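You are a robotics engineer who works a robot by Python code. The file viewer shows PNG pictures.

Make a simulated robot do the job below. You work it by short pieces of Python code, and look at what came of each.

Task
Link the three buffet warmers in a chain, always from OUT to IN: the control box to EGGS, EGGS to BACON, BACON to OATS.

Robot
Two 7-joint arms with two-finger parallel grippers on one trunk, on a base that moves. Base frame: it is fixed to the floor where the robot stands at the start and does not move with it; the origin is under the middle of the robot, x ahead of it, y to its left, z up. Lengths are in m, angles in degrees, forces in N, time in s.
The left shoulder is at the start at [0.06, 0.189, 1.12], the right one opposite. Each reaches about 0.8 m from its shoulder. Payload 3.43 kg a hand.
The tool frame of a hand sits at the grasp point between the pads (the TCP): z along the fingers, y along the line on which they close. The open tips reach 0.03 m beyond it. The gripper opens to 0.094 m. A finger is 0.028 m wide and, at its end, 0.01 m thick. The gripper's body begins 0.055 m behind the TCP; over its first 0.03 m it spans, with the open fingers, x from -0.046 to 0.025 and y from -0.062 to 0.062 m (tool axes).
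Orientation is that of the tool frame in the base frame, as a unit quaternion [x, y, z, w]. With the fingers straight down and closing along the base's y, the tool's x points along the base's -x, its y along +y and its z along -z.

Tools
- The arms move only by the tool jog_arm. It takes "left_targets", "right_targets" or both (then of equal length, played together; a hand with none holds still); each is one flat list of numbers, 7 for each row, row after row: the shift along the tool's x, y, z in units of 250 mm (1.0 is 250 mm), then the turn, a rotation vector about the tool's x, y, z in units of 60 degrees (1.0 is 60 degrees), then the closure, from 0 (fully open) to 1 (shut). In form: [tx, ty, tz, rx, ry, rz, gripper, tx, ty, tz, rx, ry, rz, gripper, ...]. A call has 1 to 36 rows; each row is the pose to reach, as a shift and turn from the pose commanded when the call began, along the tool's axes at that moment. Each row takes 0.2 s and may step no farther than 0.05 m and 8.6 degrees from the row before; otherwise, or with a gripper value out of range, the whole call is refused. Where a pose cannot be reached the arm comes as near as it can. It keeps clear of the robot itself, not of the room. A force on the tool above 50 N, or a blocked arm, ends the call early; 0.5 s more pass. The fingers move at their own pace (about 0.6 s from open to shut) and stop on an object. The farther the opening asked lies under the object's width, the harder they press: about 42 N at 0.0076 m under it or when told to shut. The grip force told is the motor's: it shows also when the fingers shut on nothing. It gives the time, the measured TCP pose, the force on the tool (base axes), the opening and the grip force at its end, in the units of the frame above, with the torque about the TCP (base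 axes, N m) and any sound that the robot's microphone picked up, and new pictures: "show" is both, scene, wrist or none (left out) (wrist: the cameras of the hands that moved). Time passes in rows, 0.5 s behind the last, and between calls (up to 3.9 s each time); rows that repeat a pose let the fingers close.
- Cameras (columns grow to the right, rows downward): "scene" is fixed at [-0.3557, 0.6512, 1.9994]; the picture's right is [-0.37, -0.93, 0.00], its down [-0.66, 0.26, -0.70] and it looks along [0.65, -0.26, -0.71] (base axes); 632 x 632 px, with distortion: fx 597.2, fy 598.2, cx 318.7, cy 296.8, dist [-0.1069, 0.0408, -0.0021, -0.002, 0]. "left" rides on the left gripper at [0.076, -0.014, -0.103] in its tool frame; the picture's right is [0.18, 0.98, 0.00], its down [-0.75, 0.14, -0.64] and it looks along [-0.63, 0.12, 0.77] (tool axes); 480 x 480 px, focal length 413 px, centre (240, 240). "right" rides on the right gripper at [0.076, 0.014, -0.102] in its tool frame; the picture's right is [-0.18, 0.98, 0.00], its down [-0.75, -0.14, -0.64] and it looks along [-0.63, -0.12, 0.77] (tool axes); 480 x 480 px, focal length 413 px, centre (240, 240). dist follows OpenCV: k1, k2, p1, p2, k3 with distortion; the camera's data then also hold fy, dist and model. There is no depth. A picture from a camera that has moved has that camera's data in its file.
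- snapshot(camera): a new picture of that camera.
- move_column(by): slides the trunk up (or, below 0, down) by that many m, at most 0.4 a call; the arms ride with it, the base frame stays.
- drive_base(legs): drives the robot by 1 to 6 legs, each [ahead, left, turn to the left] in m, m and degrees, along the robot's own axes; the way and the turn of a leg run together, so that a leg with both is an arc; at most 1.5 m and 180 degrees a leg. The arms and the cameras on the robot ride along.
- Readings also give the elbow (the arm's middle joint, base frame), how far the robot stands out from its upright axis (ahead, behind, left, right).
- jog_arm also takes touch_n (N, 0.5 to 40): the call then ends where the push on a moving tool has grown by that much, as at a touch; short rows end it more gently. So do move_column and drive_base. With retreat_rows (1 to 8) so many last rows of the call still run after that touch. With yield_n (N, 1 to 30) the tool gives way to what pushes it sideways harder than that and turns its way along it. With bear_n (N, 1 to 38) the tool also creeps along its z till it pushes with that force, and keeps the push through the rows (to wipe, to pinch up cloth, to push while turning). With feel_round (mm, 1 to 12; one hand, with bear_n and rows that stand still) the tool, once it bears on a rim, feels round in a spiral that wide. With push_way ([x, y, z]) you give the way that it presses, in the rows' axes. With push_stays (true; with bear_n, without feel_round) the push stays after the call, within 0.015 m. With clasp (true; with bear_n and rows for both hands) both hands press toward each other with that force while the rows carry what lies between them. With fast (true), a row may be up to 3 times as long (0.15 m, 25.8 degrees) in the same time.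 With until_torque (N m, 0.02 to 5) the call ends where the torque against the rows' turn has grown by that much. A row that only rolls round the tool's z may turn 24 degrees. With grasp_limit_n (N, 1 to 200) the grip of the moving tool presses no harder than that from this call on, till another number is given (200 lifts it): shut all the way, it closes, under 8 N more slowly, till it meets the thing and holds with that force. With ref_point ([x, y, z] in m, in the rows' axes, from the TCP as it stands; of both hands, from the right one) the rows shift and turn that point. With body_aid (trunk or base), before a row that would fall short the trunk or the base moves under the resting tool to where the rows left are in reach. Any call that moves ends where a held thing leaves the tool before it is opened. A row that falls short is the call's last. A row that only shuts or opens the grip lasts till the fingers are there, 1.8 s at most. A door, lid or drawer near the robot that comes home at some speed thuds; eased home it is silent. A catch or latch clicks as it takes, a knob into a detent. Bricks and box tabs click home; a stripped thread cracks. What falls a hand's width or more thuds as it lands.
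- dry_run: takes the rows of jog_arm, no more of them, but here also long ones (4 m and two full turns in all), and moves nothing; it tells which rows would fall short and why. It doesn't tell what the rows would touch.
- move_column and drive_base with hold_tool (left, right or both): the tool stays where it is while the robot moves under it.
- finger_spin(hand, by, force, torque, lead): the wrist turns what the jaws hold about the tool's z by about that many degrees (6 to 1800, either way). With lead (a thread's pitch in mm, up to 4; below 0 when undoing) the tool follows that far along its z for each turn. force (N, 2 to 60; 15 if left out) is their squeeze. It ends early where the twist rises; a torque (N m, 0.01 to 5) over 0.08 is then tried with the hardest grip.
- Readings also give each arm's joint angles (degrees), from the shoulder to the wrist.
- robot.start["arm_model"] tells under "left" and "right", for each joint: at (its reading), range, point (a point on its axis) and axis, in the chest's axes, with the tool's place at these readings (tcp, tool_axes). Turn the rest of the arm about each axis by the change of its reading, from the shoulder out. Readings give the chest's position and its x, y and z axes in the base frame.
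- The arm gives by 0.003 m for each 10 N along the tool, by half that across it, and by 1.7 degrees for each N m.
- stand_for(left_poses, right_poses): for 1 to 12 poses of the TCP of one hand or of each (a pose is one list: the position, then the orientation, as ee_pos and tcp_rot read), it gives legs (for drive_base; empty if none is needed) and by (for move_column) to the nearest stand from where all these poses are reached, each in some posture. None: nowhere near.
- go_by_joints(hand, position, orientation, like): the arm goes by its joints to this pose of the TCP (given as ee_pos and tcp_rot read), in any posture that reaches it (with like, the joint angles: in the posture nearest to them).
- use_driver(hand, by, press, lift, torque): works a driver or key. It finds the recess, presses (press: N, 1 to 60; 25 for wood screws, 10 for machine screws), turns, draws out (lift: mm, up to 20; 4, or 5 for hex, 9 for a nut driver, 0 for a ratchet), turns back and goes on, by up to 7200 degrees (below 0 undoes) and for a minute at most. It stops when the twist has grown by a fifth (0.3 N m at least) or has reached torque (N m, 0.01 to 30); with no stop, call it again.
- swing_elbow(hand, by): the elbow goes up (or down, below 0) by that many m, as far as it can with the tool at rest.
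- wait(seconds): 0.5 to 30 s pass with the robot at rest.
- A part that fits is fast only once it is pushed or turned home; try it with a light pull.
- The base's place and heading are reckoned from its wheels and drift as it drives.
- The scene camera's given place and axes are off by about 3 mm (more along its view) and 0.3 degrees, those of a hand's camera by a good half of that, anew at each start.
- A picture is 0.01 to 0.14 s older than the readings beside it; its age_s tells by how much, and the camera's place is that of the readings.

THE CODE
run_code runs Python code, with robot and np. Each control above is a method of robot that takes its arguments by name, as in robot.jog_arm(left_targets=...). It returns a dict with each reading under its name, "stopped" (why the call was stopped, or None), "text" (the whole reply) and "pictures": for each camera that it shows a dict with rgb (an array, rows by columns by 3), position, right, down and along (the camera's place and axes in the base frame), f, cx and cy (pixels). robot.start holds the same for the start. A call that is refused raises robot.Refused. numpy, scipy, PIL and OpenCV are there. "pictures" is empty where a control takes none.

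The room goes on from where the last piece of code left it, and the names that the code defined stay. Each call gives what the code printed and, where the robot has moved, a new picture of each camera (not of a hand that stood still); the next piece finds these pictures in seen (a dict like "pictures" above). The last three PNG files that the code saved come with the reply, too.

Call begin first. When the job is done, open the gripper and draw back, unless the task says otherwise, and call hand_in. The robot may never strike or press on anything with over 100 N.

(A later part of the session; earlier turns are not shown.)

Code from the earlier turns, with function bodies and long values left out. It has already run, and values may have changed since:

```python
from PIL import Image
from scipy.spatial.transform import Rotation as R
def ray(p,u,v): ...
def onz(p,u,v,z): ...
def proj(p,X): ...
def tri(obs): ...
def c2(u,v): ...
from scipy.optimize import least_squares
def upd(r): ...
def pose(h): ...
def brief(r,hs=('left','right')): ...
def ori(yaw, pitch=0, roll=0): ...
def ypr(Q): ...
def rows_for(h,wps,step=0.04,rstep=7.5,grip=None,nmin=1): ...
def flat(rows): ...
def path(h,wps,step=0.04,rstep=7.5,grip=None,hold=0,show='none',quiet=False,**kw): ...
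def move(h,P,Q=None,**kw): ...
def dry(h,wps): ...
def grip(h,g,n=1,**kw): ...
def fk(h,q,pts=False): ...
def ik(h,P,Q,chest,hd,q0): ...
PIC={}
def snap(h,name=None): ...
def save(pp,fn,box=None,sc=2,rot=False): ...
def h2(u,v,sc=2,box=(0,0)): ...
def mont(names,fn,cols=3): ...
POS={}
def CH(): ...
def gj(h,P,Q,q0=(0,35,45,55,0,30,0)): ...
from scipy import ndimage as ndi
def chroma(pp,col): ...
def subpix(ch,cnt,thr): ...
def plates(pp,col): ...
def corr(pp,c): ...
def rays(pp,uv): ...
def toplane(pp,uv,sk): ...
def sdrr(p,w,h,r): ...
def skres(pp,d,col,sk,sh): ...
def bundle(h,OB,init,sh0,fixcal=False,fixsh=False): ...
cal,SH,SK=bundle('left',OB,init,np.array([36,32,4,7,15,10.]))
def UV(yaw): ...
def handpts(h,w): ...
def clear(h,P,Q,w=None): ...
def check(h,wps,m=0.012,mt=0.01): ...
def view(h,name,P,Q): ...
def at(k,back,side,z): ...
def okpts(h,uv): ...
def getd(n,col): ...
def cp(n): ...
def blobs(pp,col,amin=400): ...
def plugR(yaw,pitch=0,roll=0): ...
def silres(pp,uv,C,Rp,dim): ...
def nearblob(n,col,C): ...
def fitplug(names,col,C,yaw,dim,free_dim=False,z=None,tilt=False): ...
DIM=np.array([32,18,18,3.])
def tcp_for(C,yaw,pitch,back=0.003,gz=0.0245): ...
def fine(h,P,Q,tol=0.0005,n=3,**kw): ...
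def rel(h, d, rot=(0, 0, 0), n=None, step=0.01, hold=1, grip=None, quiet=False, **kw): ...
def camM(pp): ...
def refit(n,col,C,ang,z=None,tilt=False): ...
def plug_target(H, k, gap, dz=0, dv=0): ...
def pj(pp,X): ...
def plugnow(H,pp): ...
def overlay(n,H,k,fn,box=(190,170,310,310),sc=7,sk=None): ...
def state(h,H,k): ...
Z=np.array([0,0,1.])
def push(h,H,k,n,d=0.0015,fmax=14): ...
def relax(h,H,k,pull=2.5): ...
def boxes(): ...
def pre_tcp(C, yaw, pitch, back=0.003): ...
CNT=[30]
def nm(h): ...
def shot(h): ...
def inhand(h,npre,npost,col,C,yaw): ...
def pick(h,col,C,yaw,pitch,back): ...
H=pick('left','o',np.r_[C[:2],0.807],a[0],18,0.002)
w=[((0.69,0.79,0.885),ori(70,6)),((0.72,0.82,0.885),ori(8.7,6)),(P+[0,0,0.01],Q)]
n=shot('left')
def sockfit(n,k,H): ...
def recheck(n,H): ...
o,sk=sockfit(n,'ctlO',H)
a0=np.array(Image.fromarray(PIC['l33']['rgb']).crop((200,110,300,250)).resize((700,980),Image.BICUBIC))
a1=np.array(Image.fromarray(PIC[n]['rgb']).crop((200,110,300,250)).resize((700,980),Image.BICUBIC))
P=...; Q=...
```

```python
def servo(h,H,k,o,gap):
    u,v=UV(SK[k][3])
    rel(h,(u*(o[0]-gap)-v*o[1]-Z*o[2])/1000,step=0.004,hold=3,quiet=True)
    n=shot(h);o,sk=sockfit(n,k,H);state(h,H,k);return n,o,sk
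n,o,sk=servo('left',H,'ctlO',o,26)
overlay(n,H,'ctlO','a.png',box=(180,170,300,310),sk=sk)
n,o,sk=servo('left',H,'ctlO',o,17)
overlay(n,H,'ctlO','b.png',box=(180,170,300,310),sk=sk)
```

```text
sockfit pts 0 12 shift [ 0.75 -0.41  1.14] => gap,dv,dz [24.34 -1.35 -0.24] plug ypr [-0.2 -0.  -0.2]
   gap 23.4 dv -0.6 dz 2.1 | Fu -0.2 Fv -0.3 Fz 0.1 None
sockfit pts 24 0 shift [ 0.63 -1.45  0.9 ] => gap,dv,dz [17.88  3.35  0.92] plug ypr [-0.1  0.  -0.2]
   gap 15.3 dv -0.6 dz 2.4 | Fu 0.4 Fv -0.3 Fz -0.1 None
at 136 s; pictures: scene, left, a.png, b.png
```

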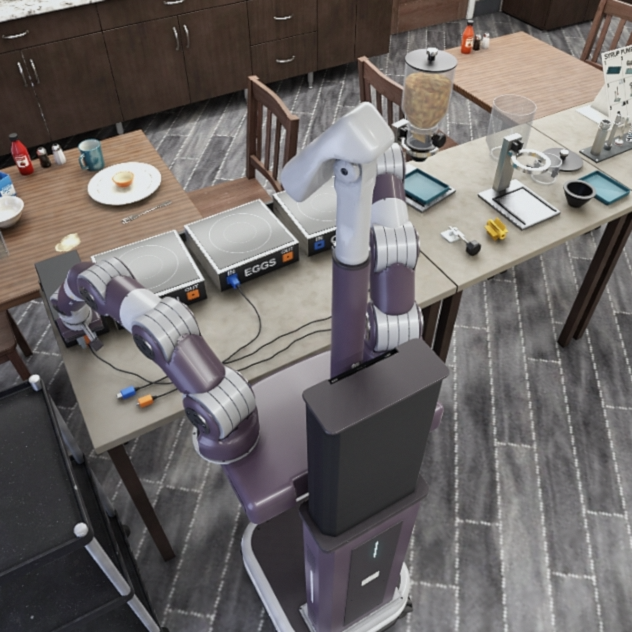

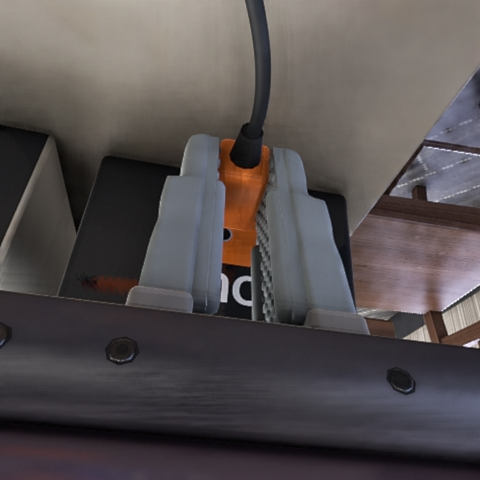

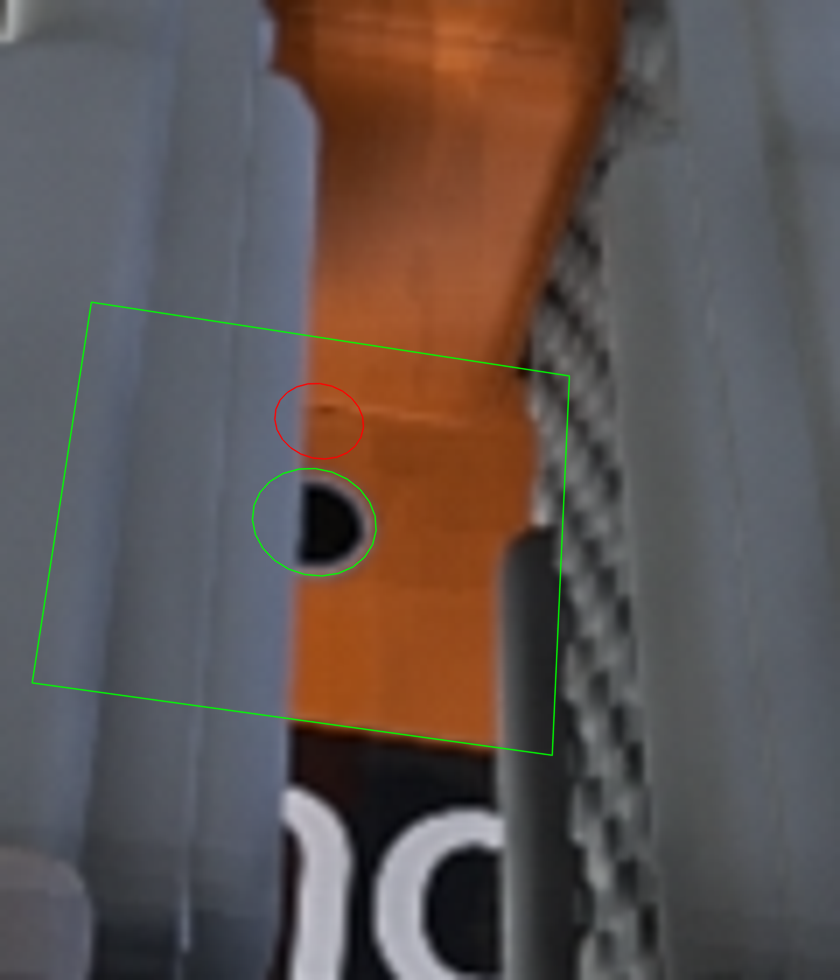

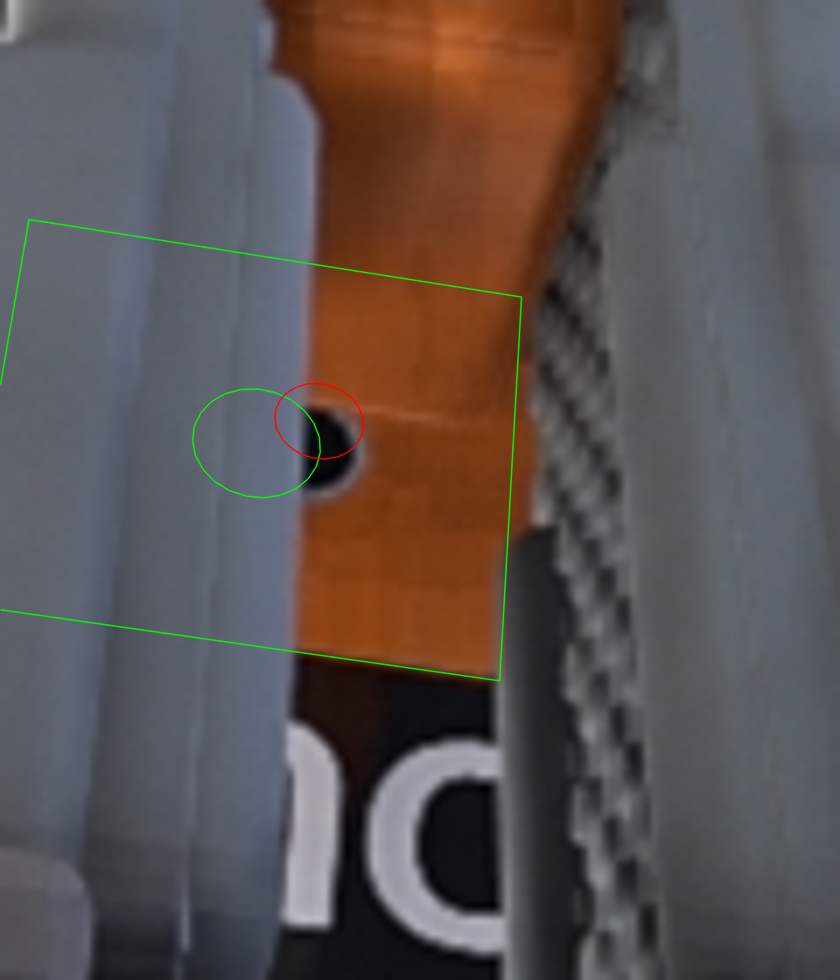

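```python
u,v=UV(SK['ctlO'][3])
rel('left',u*0.003-Z*0.0003,quiet=True,hold=2)
r=rel('left',u*0.013,step=0.001,touch_n=5,quiet=True,hold=2);state('left',H,'ctlO')
n=shot('left');overlay(n,H,'ctlO','a.png',box=(180,170,300,310))
```

```text
gap 6.0 dv 0.4 dz 2.4 | Fu 1.6 Fv -2.1 Fz -0.6 stopped in row 10 (left hand): the force on the tool changed by as much as was asked; the commanded pose now lies on the row's line, as far along as the tool got
    ["stopped in row 10 (left hand): the force on the tool changed by as much as was asked; the commanded pose now lies on the row's line, as far along as the tool got"]
at 140 s; pictures: scene, left, a.png
```

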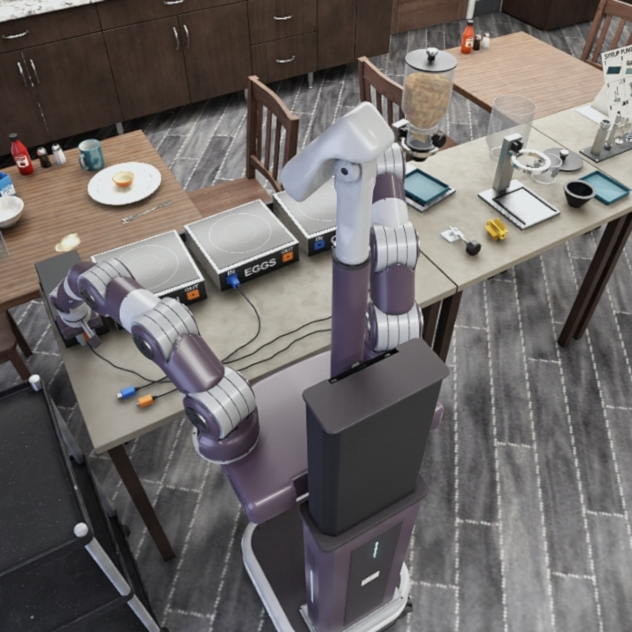

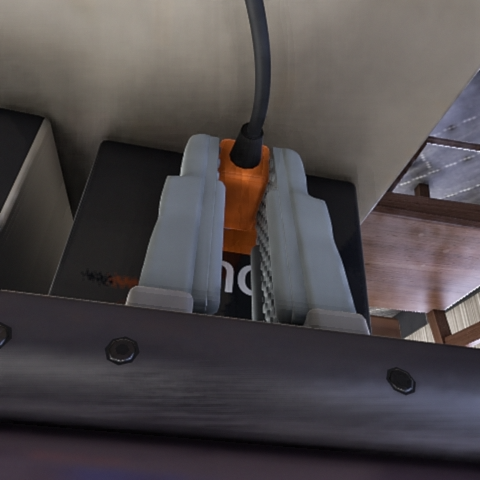

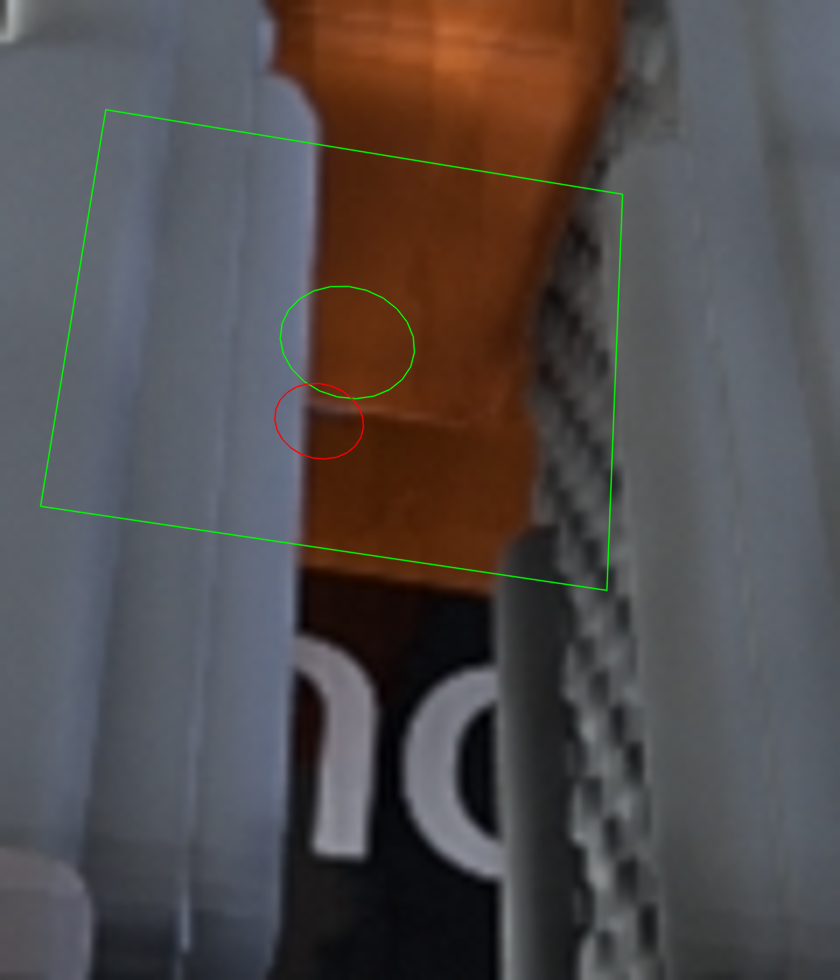

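```python
def push(h,H,k,n,d=0.0015,fmax=15):
    u,v=UV(SK[k][3]);snapd=False
    for i in range(n):
        r=rel(h,u*d,n=2,quiet=True,hold=3);state(h,H,k)
        F=-np.array(r[h+'_wrist_force'])@u
        if 'heard' in r['text']: snapd=True;d=0.0008
        if F>fmax or r['stopped'] or (snapd and F>12): break
    return snapd
print(push('left',H,'ctlO',11))
n=shot('left');overlay(n,H,'ctlO','a.png',box=(180,170,300,310))
```

```text
gap 5.8 dv 0.5 dz 2.5 | Fu -2.8 Fv -0.6 Fz 0.4 None
   gap 5.8 dv 0.5 dz 2.6 | Fu -4.5 Fv -0.6 Fz -1.5 None
   gap 4.1 dv -1.0 dz 2.8 | Fu -7.8 Fv -2.1 Fz -0.8 None
   gap 3.8 dv -1.1 dz 2.7 | Fu -8.6 Fv -2.0 Fz 2.3 None
   gap 3.4 dv 0.2 dz 2.4 | Fu -11.2 Fv -0.8 Fz 2.5 None
   gap 4.3 dv 0.2 dz 2.7 | Fu -13.6 Fv -1.4 Fz 2.4 None
   gap -0.4 dv 1.2 dz 2.6 | Fu -8.6 Fv -2.0 Fz 1.6 None
    ['heard: snap']
   gap -0.6 dv 1.1 dz 2.7 | Fu -11.0 Fv -1.6 Fz 0.5 None
   gap -0.6 dv 1.1 dz 2.7 | Fu -14.1 Fv 0.2 Fz 1.8 None
True
at 150 s; pictures: scene, left, a.png
```

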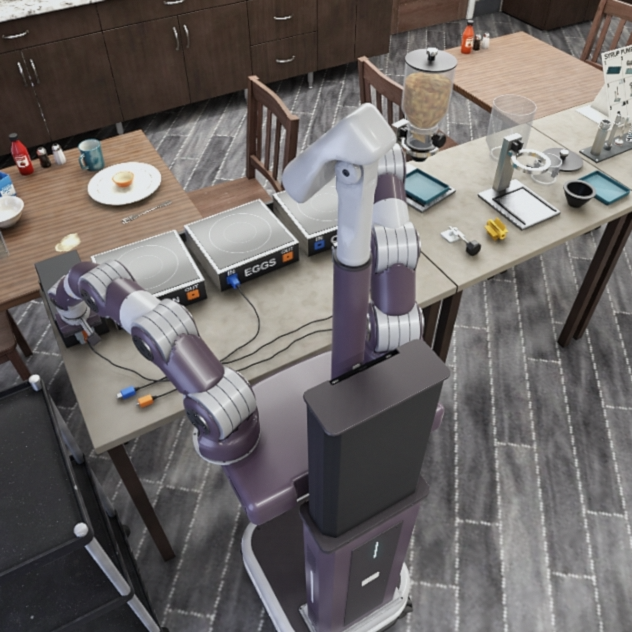

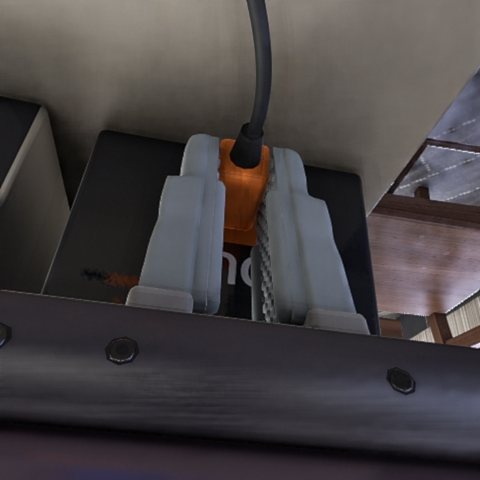

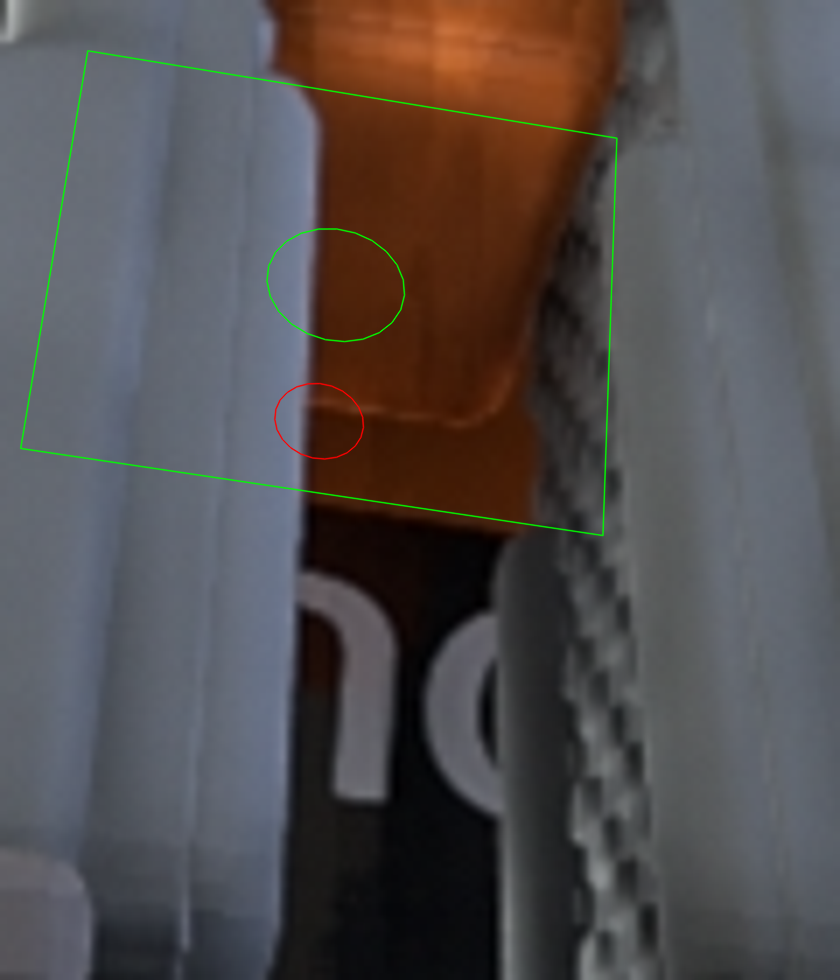

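```python
def release(h,H,k):
    u,v=UV(SK[k][3])
    relax(h,H,k)
    rel(h,u*0.0007,quiet=True,hold=3);state(h,H,k)
    grip(h,0.5,2)
    rel(h,-u*0.02+Z*0.045,step=0.01)
    n=shot(h);save(PIC[n],'a.png',(140,40,340,240),5)
release('left',H,'ctlO')
```

```text
gap -0.5 dv 1.1 dz 2.7 | Fu -12.9 Fv -1.9 Fz 2.6 None
   gap -0.6 dv 1.1 dz 2.5 | Fu -5.6 Fv 0.2 Fz 3.0 None
   gap -0.5 dv 1.1 dz 2.4 | Fu 2.0 Fv -1.5 Fz 1.8 None
   gap -1.7 dv 1.7 dz 1.8 | Fu 6.2 Fv -1.7 Fz -0.1 None
   gap -1.9 dv 1.8 dz 1.9 | Fu 2.2 Fv -3.4 Fz 0.4 None
t 155.6 stopped: None
  left [0.7938 0.8418 0.861 ] ypr [ 8.8 18.4 -0.4] F [0.0, 0.6, 0.0] M [0.01, -0.05, -0.01] w 0.0465 g 0.1 q [20.4, 49.9, 25.3, 58.3, 13.4, 29.8, -30.5]
t 157.0 stopped: None
  left [0.7734 0.8384 0.9062] ypr [ 8.9 18.6 -0.3] F [0.0, -0.1, -0.9] M [0.05, 0.02, -0.01] w 0.0465 g 0.1 q [21.3, 40.1, 27.1, 65.6, 13.5, 30.6, -31.4]
at 157 s; pictures: scene, left, a.png
```

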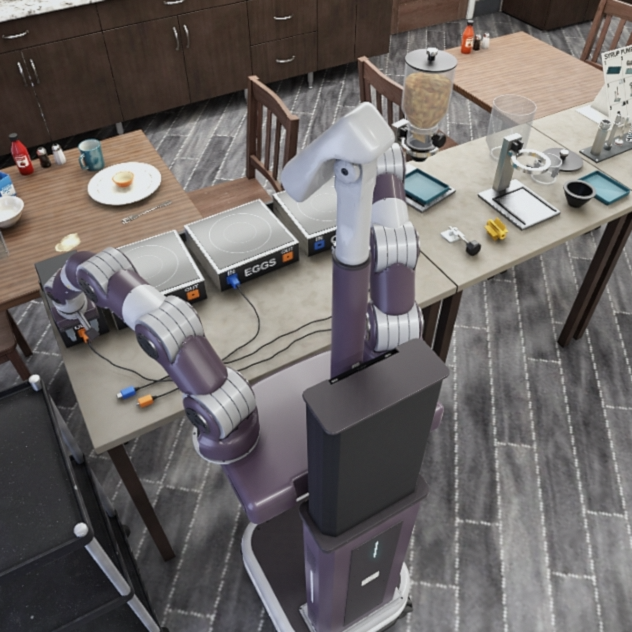

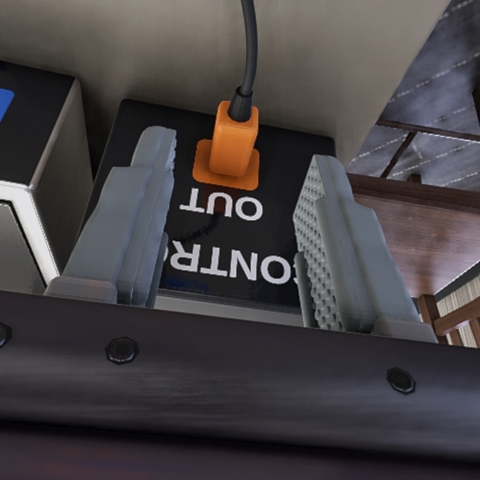

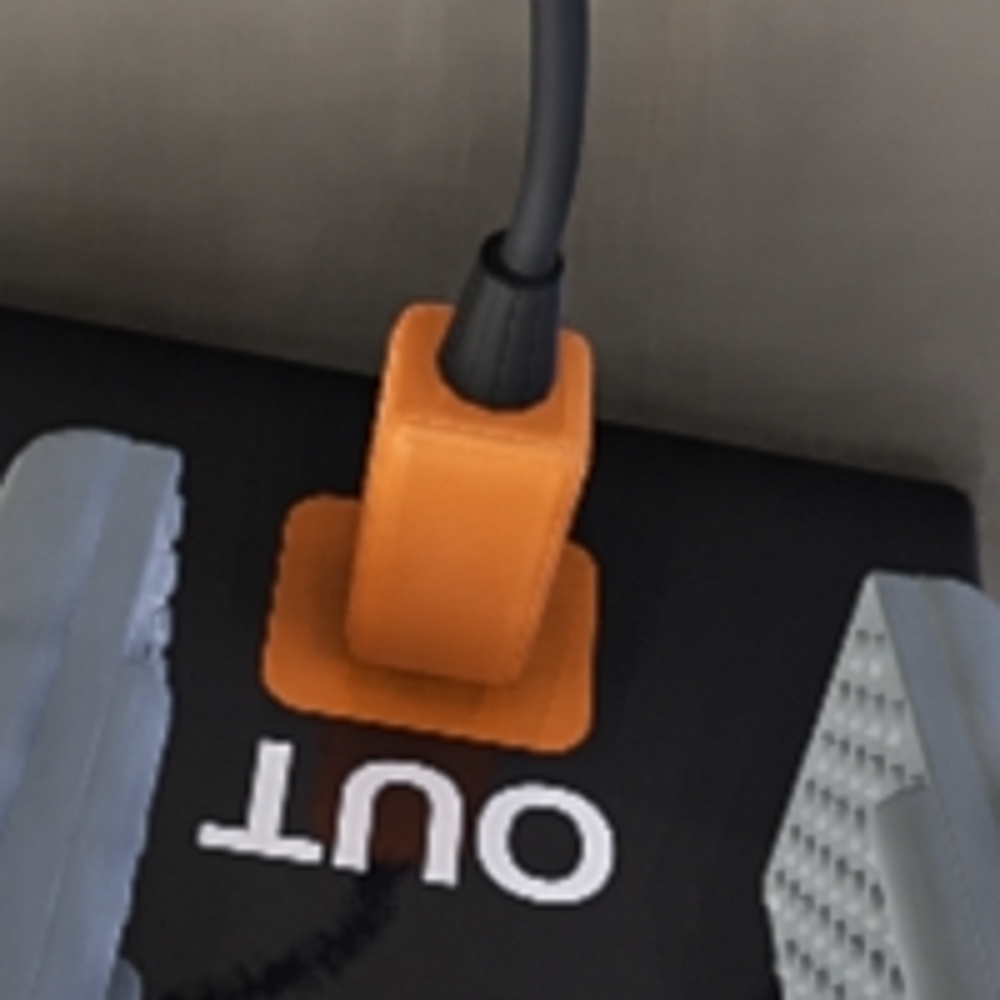

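```python
move('left',(0.74,0.80,0.93),ori(8,8),grip=0,quiet=True)
view('left','l50',at('bacI',0.065,0.0,0.90),ori(-10,8))
view('left','l51',at('bacI',0.065,-0.02,0.895),ori(25,8))
view('left','l52',at('bacO',0.06,0.0,0.895),ori(25,8))
view('left','l53',at('bacO',0.06,0.02,0.895),ori(-12,8))
OBL={'bacI':('b',['l16','l50','l51']),'bacO':('o',['l15','l52','l53'])}
_,_,SKl=bundle('left',OBL,SK,SH,fixcal=True,fixsh=True)
print(SK['bacI'],SK['bacO']);SK.update(SKl)
view('left','l54',(0.60,0.60,1.02),ori(8,-12))
mont(['l50','l51','l52','l53'],'a.png',4)
```

```text
l50 [0.7632 0.7137 0.8993] [-10.1   8.1   0. ] [7.7, 36.0, 28.1, 72.1, 5.9, 36.5, -30.7] ((0.0347, 'bacI'), 0.0683)
l51 [0.7635 0.6969 0.8994] [25.   8.2 -0.2] [3.5, 35.2, 28.6, 73.5, -3.1, 34.6, 15.6] ((0.0286, 'bacI'), 0.0633)
l52 [0.786  0.5364 0.8948] [25.1  7.7 -0.1] [-16.1, 39.1, 26.8, 69.1, -6.7, 38.4, 37.9] ((0.0242, 'bacI'), 0.0633)
l53 [0.7801 0.5608 0.8946] [-12.2   7.6   0.1] [-11.4, 37.1, 27.7, 71.9, 1.7, 35.6, -10.5] ((0.0257, 'bacI'), 0.0631)
cal [ 1.97 -2.49  1.61  0.09 -0.02 -0.04] sd [0.06 0.06 0.06 0.01 0.01 0.01]
shape [32.6  28.88  3.79  8.08 14.59 10.92] rms 0.12003012911427634
bacI [0.8326 0.7271 0.8333 6.4623] [0.33 0.29 0.26 0.16]
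bacO [0.8524 0.5476 0.8334 6.5292] [0.34 0.29 0.26 0.17]
per-view max [0.45 0.43 0.35 0.24 0.18 0.03]
[0.8273 0.7227 0.8332 5.3597] [0.844  0.5432 0.833  5.5269]
l54 [0.6002 0.5967 1.0173] [  7.9 -11.8  -0.2] [-6.1, 10.4, 20.9, 105.0, 1.5, 55.3, 4.6] ((0.0556, 'bacI'), 0.0757)
at 167 s; pictures: scene, left, a.png
```

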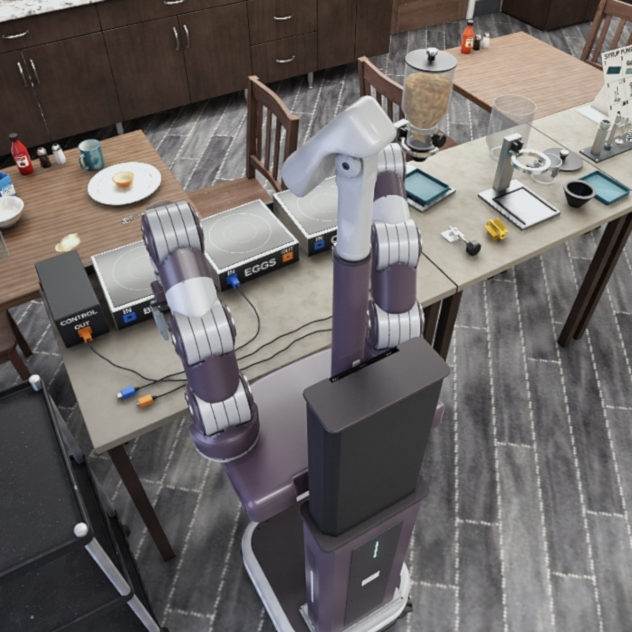

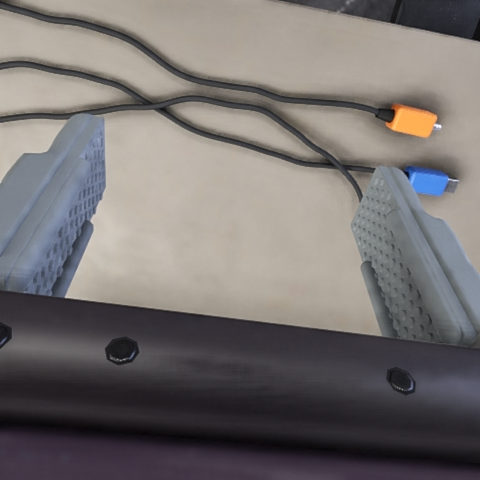

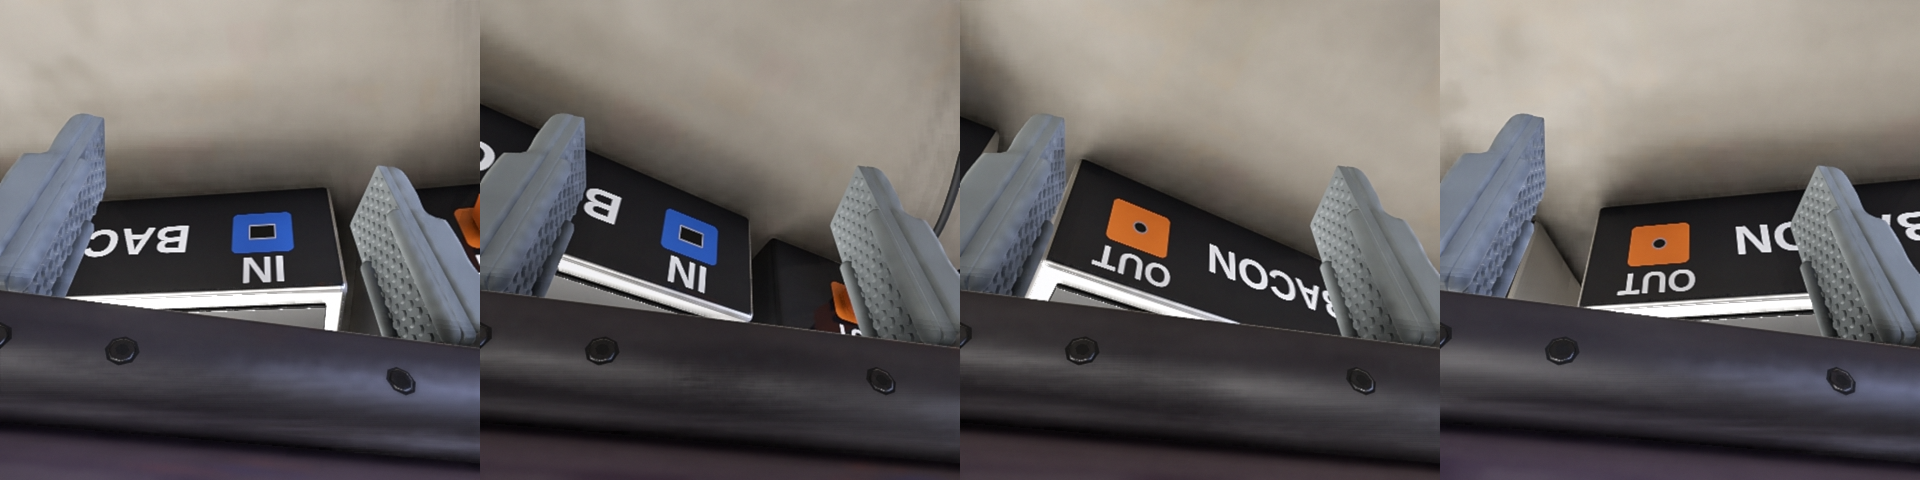

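```python
view('left','l55',(0.62,0.75,0.92),ori(50,0))
view('right','r50',(0.72,0.055,0.88),ori(-30,0))
view('right','r51',(0.72,0.055,0.875),ori(-80,5))
C,a,_=fitplug(['r50','r51'],'o',(0.717,0.053,0.807),-80,DIM)
P,Q=pre_tcp(C,a[0],8,0.002)
move('right',P+[0,0,0.03],Q,grip=0.52,hold=3)
n=shot('right')
C,a,_=fitplug([n],'o',C,a[0],DIM,z=0.8067)
```

```text
l55 [0.6174 0.7551 0.921 ] [50.2  0.2  0.2] [18.0, 21.0, 28.4, 100.0, -0.3, 30.3, 24.1] ((0.1548, 'ctlO'), 0.09)
r50 [0.7181 0.0569 0.879 ] [-29.7  -0.1   0.1] [31.5, 33.4, 25.4, 90.7, 0.3, 30.4, 6.3] ((0.1459, 'oatI'), 0.05)
r51 [0.7212 0.0527 0.8779] [-80.4   5.2  -0.1] [29.5, 31.7, 28.0, 90.8, -9.9, 27.2, 68.0] ((0.1385, 'oatI'), 0.0439)
o C [719.7  54.  807.2] ypr [-77.1  -0.   -0. ] dim [32. 18. 18.  3.] rms 0.111
t 174.5 stopped: None
  right [0.717  0.0602 0.861 ] ypr [-77.    8.2   0.4] F [0.3, -0.4, 0.0] M [-0.01, -0.03, -0.01] w 0.045 g 0.1 q [27.6, 31.5, 31.2, 91.8, -18.0, 21.8, 74.4]
o C [718.9  51.9 806.9] ypr [-77.   0.  -0.] dim [32. 18. 18.  3.] rms 0.09
at 175 s; pictures: scene, right, left
```

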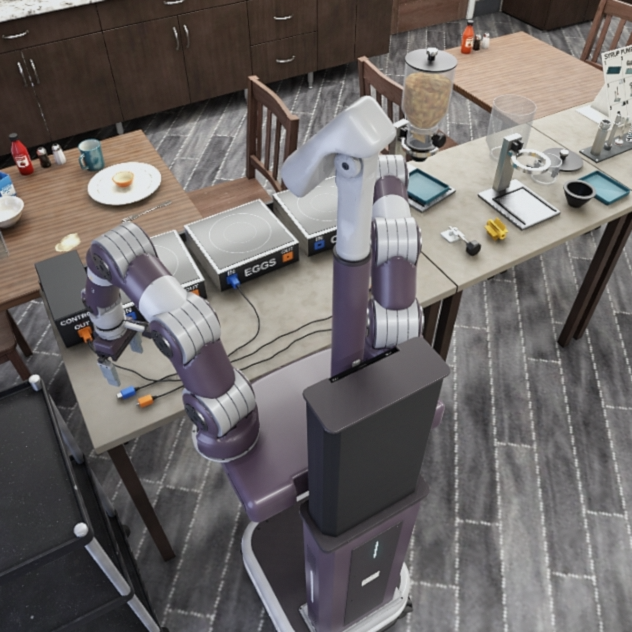

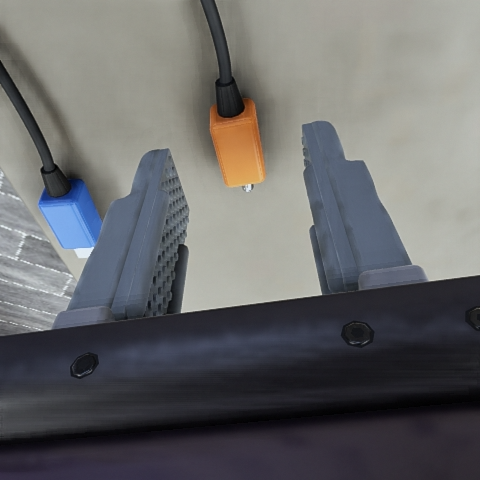

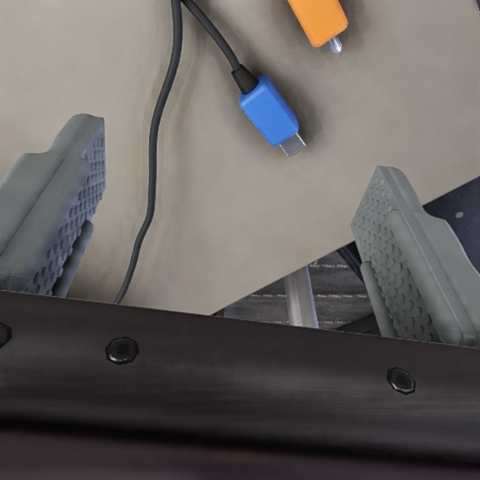

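```python
CNT[0]=60
H=pick('right','o',np.array([0.7193,0.053,0.8067]),a[0],8,0.002)
```

```text
t 175.6 stopped: None
  right [0.7184 0.0601 0.8393] ypr [-77.    7.8  -0.1] F [-0.1, -0.4, 0.2] M [-0.03, 0.02, 0.03] w 0.045 g 0.0 q [27.6, 35.1, 32.0, 89.2, -19.0, 20.7, 75.3]
t 177.7 stopped: stopped in row 8 (right hand): the force on the tool changed by as much as was asked; the commanded pose now lies on the row's line, as far along as the tool got
  right [0.7189 0.06   0.8307] ypr [-77.    7.8  -0.1] F [-0.3, 0.3, 0.0] M [0.01, -0.02, -0.01] w 0.045 g 0.0 q [27.6, 35.9, 32.5, 88.6, -19.7, 19.9, 76.2]
t 178.9 stopped: None
  right [0.7184 0.0585 0.832 ] ypr [-77.    7.7  -0.1] F [-0.3, 0.4, -0.2] M [0.01, 0.01, 0.0] w 0.0229 g 0.1 q [27.6, 36.0, 32.4, 88.5, -19.5, 20.1, 75.9]
t 179.7 stopped: None
  right [0.7183 0.0588 0.832 ] ypr [-76.9   7.7  -0.2] F [0.2, 0.4, 0.4] M [0.02, 0.0, -0.01] w 0.0168 g 41.9 q [27.6, 36.0, 32.3, 88.5, -19.5, 20.2, 75.9]
t 181.1 stopped: None
  right [0.7191 0.0601 0.8712] ypr [-76.9   7.7  -0.2] F [0.2, -0.8, 0.6] M [0.01, -0.04, 0.0] w 0.0168 g 41.9 q [27.7, 30.7, 30.0, 91.6, -16.1, 24.5, 72.2]
o C [719.5  52.  806.8] ypr [-77.  -0.  -0.] dim [32. 18. 18.  3.] rms 0.087
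refit [ 1.35  0.43  0.01  0.38  0.   -0.  ] used 98 of 122
plug in tool [-3.7  1.5 25.1] ang [-76.9   0.   -0. ] [-76.9   7.7  -0.2]
at 181 s; pictures: scene, right, a.png
```

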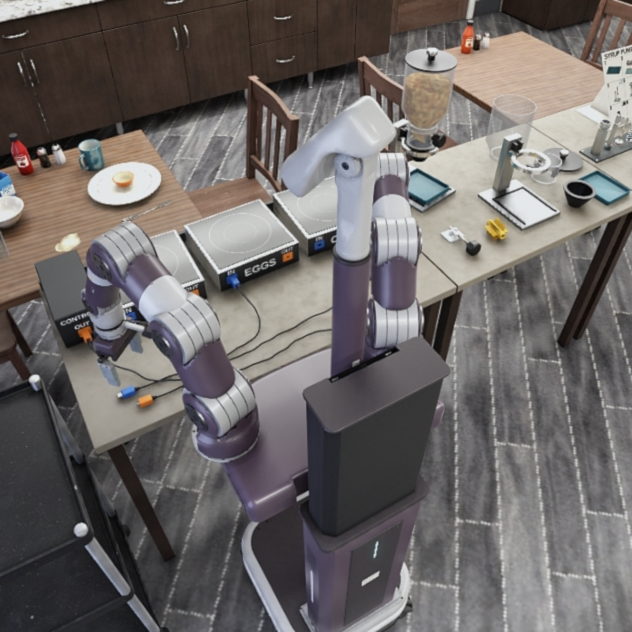

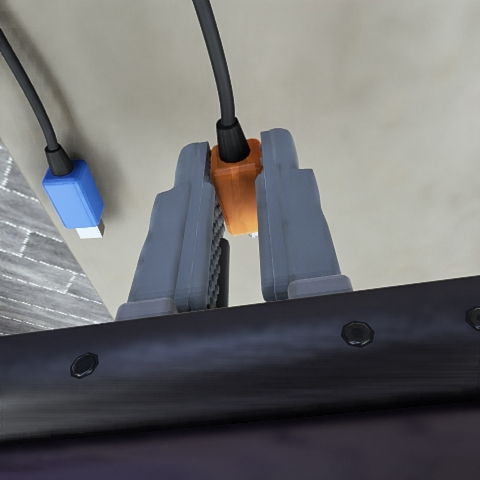

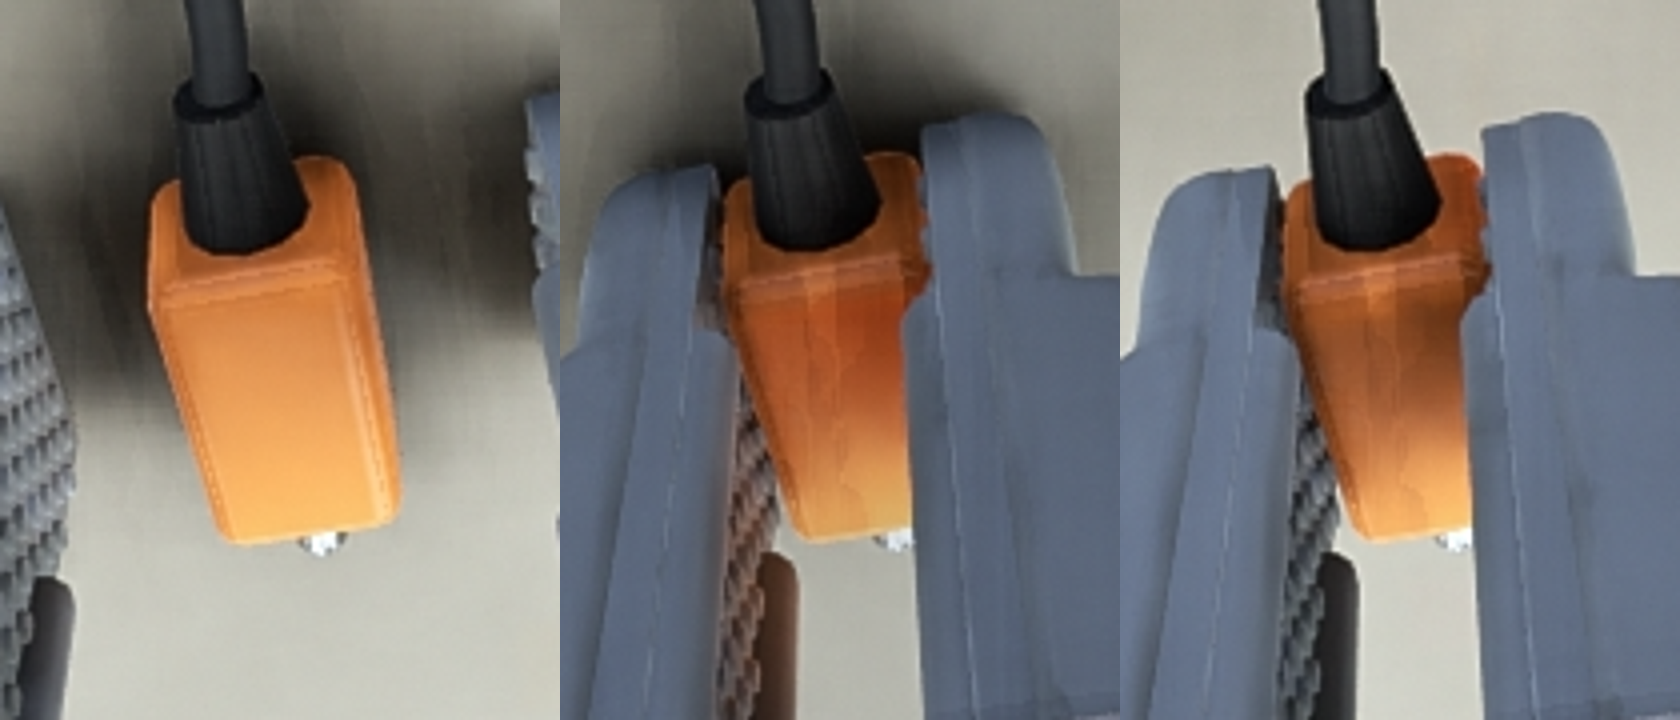

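```python
def sockfit(n,k,H):
    pp=cp(n);col='o' if k[-1]=='O' else 'b';sk=SK[k].copy();u,v=UV(sk[3])
    x0,x1=(232,257) if n[0]=='r' else (225,249)
    ch=ndi.gaussian_filter(chroma(pp,col),0.6);lum=ndi.gaussian_filter(pp['rgb'].astype(float).max(2),0.6)
    C,Rp=plugnow(H,pp);y0=pj(pp,C+Rp.apply([0.015,0,0.008]))[1]+4
    if H['col']=='b': y0=pj(pp,C+Rp.apply([0.028,0,0.004]))[1]+3
    def scan(S,t0,t1,test):
        E=[]
        for q,m in S:
            a,b=[pj(pp,sk[:3]+(v*(q[0]+m[0]*t)+Z*(q[1]+m[1]*t))/1000) for t in (t0,t1)];L=a+(b-a)*np.linspace(0,1,45)[:,None]
            c=ndi.map_coordinates(ch,[L[:,1],L[:,0]],order=1);l=ndi.map_coordinates(lum,[L[:,1],L[:,0]],order=1)
            if c[0]<35 or not test(c,l): continue
            th=(c[:3].mean()+c[-3:].mean())/2;kk=np.where((c[:-1]>th)&(c[1:]<=th))[0]
            if len(kk)!=1: continue
            j=kk[0];e=L[j]+(L[j+1]-L[j])*(c[j]-th)/(c[j]-c[j+1])
            if x0<e[0]<x1 and e[1]>y0 and 3<j<41: E.append(e)
        return np.array(E).reshape(-1,2)
    W,Hh,r=SH[:3];S=[]
    for t in np.linspace(-1,1,41):
        for sg in (1,-1): S+=[((t*(W/2-r),sg*Hh/2),(0,sg)),((sg*W/2,t*(Hh/2-r)),(sg,0))]
    for t in np.linspace(0,2*np.pi,40,endpoint=False):
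        c,s_=np.cos(t),np.sin(t);S.append(((np.sign(c)*(W/2-r)+r*c,np.sign(s_)*(Hh/2-r)+r*s_),(c,s_)))
    if col=='o': Sh=[((np.cos(t)*SH[3]/2,np.sin(t)*SH[3]/2),(np.cos(t),np.sin(t))) for t in np.linspace(0,2*np.pi,60,endpoint=False)]
    else: Sh=[x for t in np.linspace(-.85,.85,21) for sg in (1,-1) for x in (((t*SH[4]/2,sg*SH[5]/2),(0,sg)),((sg*SH[4]/2,t*SH[5]/2),(sg,0)))]
    for it in range(2):
        d=dict(out=scan(S,-2.5,2.5,lambda c,l:abs(c[-1])<25),hole=scan(Sh,2.8,-2.8,lambda c,l:abs(c[-1])<25))
        b0=SK[k][:3]
        def f(x): return np.r_[0.3*np.arcsinh(skres(pp,d,col,np.r_[b0+(u*x[0]+v*x[1]+Z*x[2])/1000,sk[3]],SH)/0.3)/0.5,x/0.9]
        x=least_squares(f,np.zeros(3)).x;sk[:3]=b0+(u*x[0]+v*x[1]+Z*x[2])/1000
    e=(C+Rp.apply([0.016,0,0])-sk[:3])*1000;et=(C+Rp.apply([0.027,0,0])-sk[:3])*1000
    out=np.array([-(e@u),et@v,et[2]])
    print('sockfit pts',len(d['out']),len(d['hole']),'shift',x.round(2),'=> gap,dv,dz',out.round(2),'plug ypr',(Rp.as_euler('ZYX',degrees=True)-[sk[3],0,0]).round(1));return out,sk
LT=0.011
P,Q=plug_target(H,'eggO',0.05)
w=[((0.76,0.11,0.885),ori(-50,8)),((0.80,0.20,0.885),ori(-10,8)),(P+[0,0,0.01],Q)]
print(check('right',w))
path('right',w,step=0.02,rstep=5,hold=2)
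P,Q=plug_target(H,'eggO',0.03)
move('right',P,Q,hold=3)
n=shot('right');o,sk=sockfit(n,'eggO',H);state('right',H,'eggO');overlay(n,H,'eggO','a.png',sk=sk)
```

```text
((0.0561, 'eggI'), 0.037)
t 186.1 stopped: None
  right [0.835  0.2365 0.8679] ypr [ 9.6  7.6 -0.2] F [0.5, 0.1, -0.2] M [0.0, 0.02, 0.01] w 0.0166 g 42.1 q [6.3, 44.7, 20.3, 76.8, 1.5, 30.6, -8.9]
t 187.2 stopped: None
  right [0.851  0.2416 0.861 ] ypr [10.2  8.  -0.1] F [-0.5, -0.3, -0.9] M [-0.06, 0.0, -0.01] w 0.0166 g 41.7 q [6.0, 48.7, 18.9, 72.5, 2.0, 31.8, -9.4]
sockfit pts 32 17 shift [-0.42  0.36 -1.63] => gap,dv,dz [29.14 -0.84  0.82] plug ypr [ 0.3 -0.3  0.1]
   gap 31.2 dv 0.8 dz 2.3 | Fu -0.5 Fv -0.2 Fz -0.9 None
at 187 s; pictures: scene, right, a.png
```

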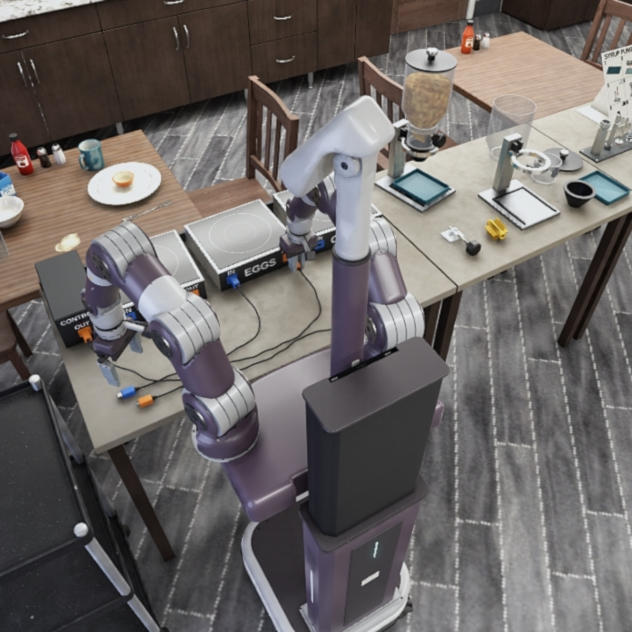

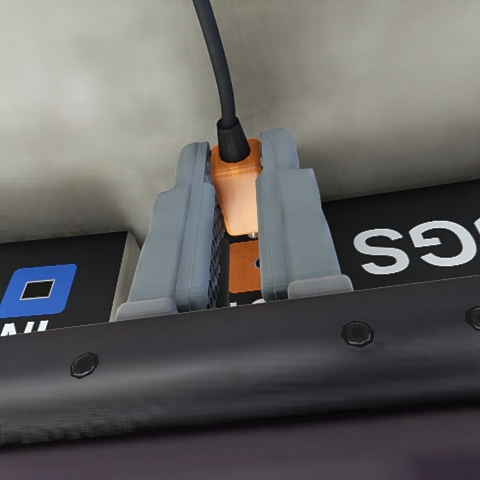

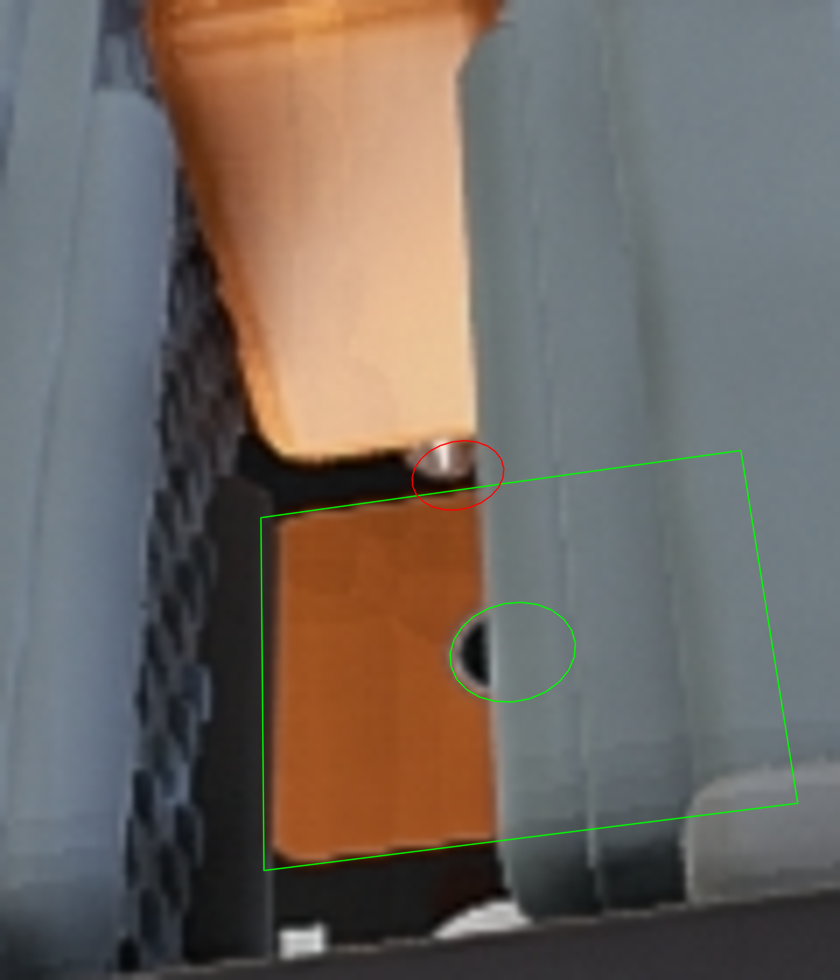

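```python
n,o,sk=servo('right',H,'eggO',o-[0,0.3,0],18)
overlay(n,H,'eggO','a.png',sk=sk)
```

```text
sockfit pts 16 30 shift [ 0.11 -0.11  0.23] => gap,dv,dz [18.65  0.35 -0.08] plug ypr [ 0.4 -0.5  0.1]
   gap 20.2 dv 1.6 dz 1.3 | Fu -0.2 Fv -1.1 Fz 0.5 None
at 189 s; pictures: scene, right, a.png
```

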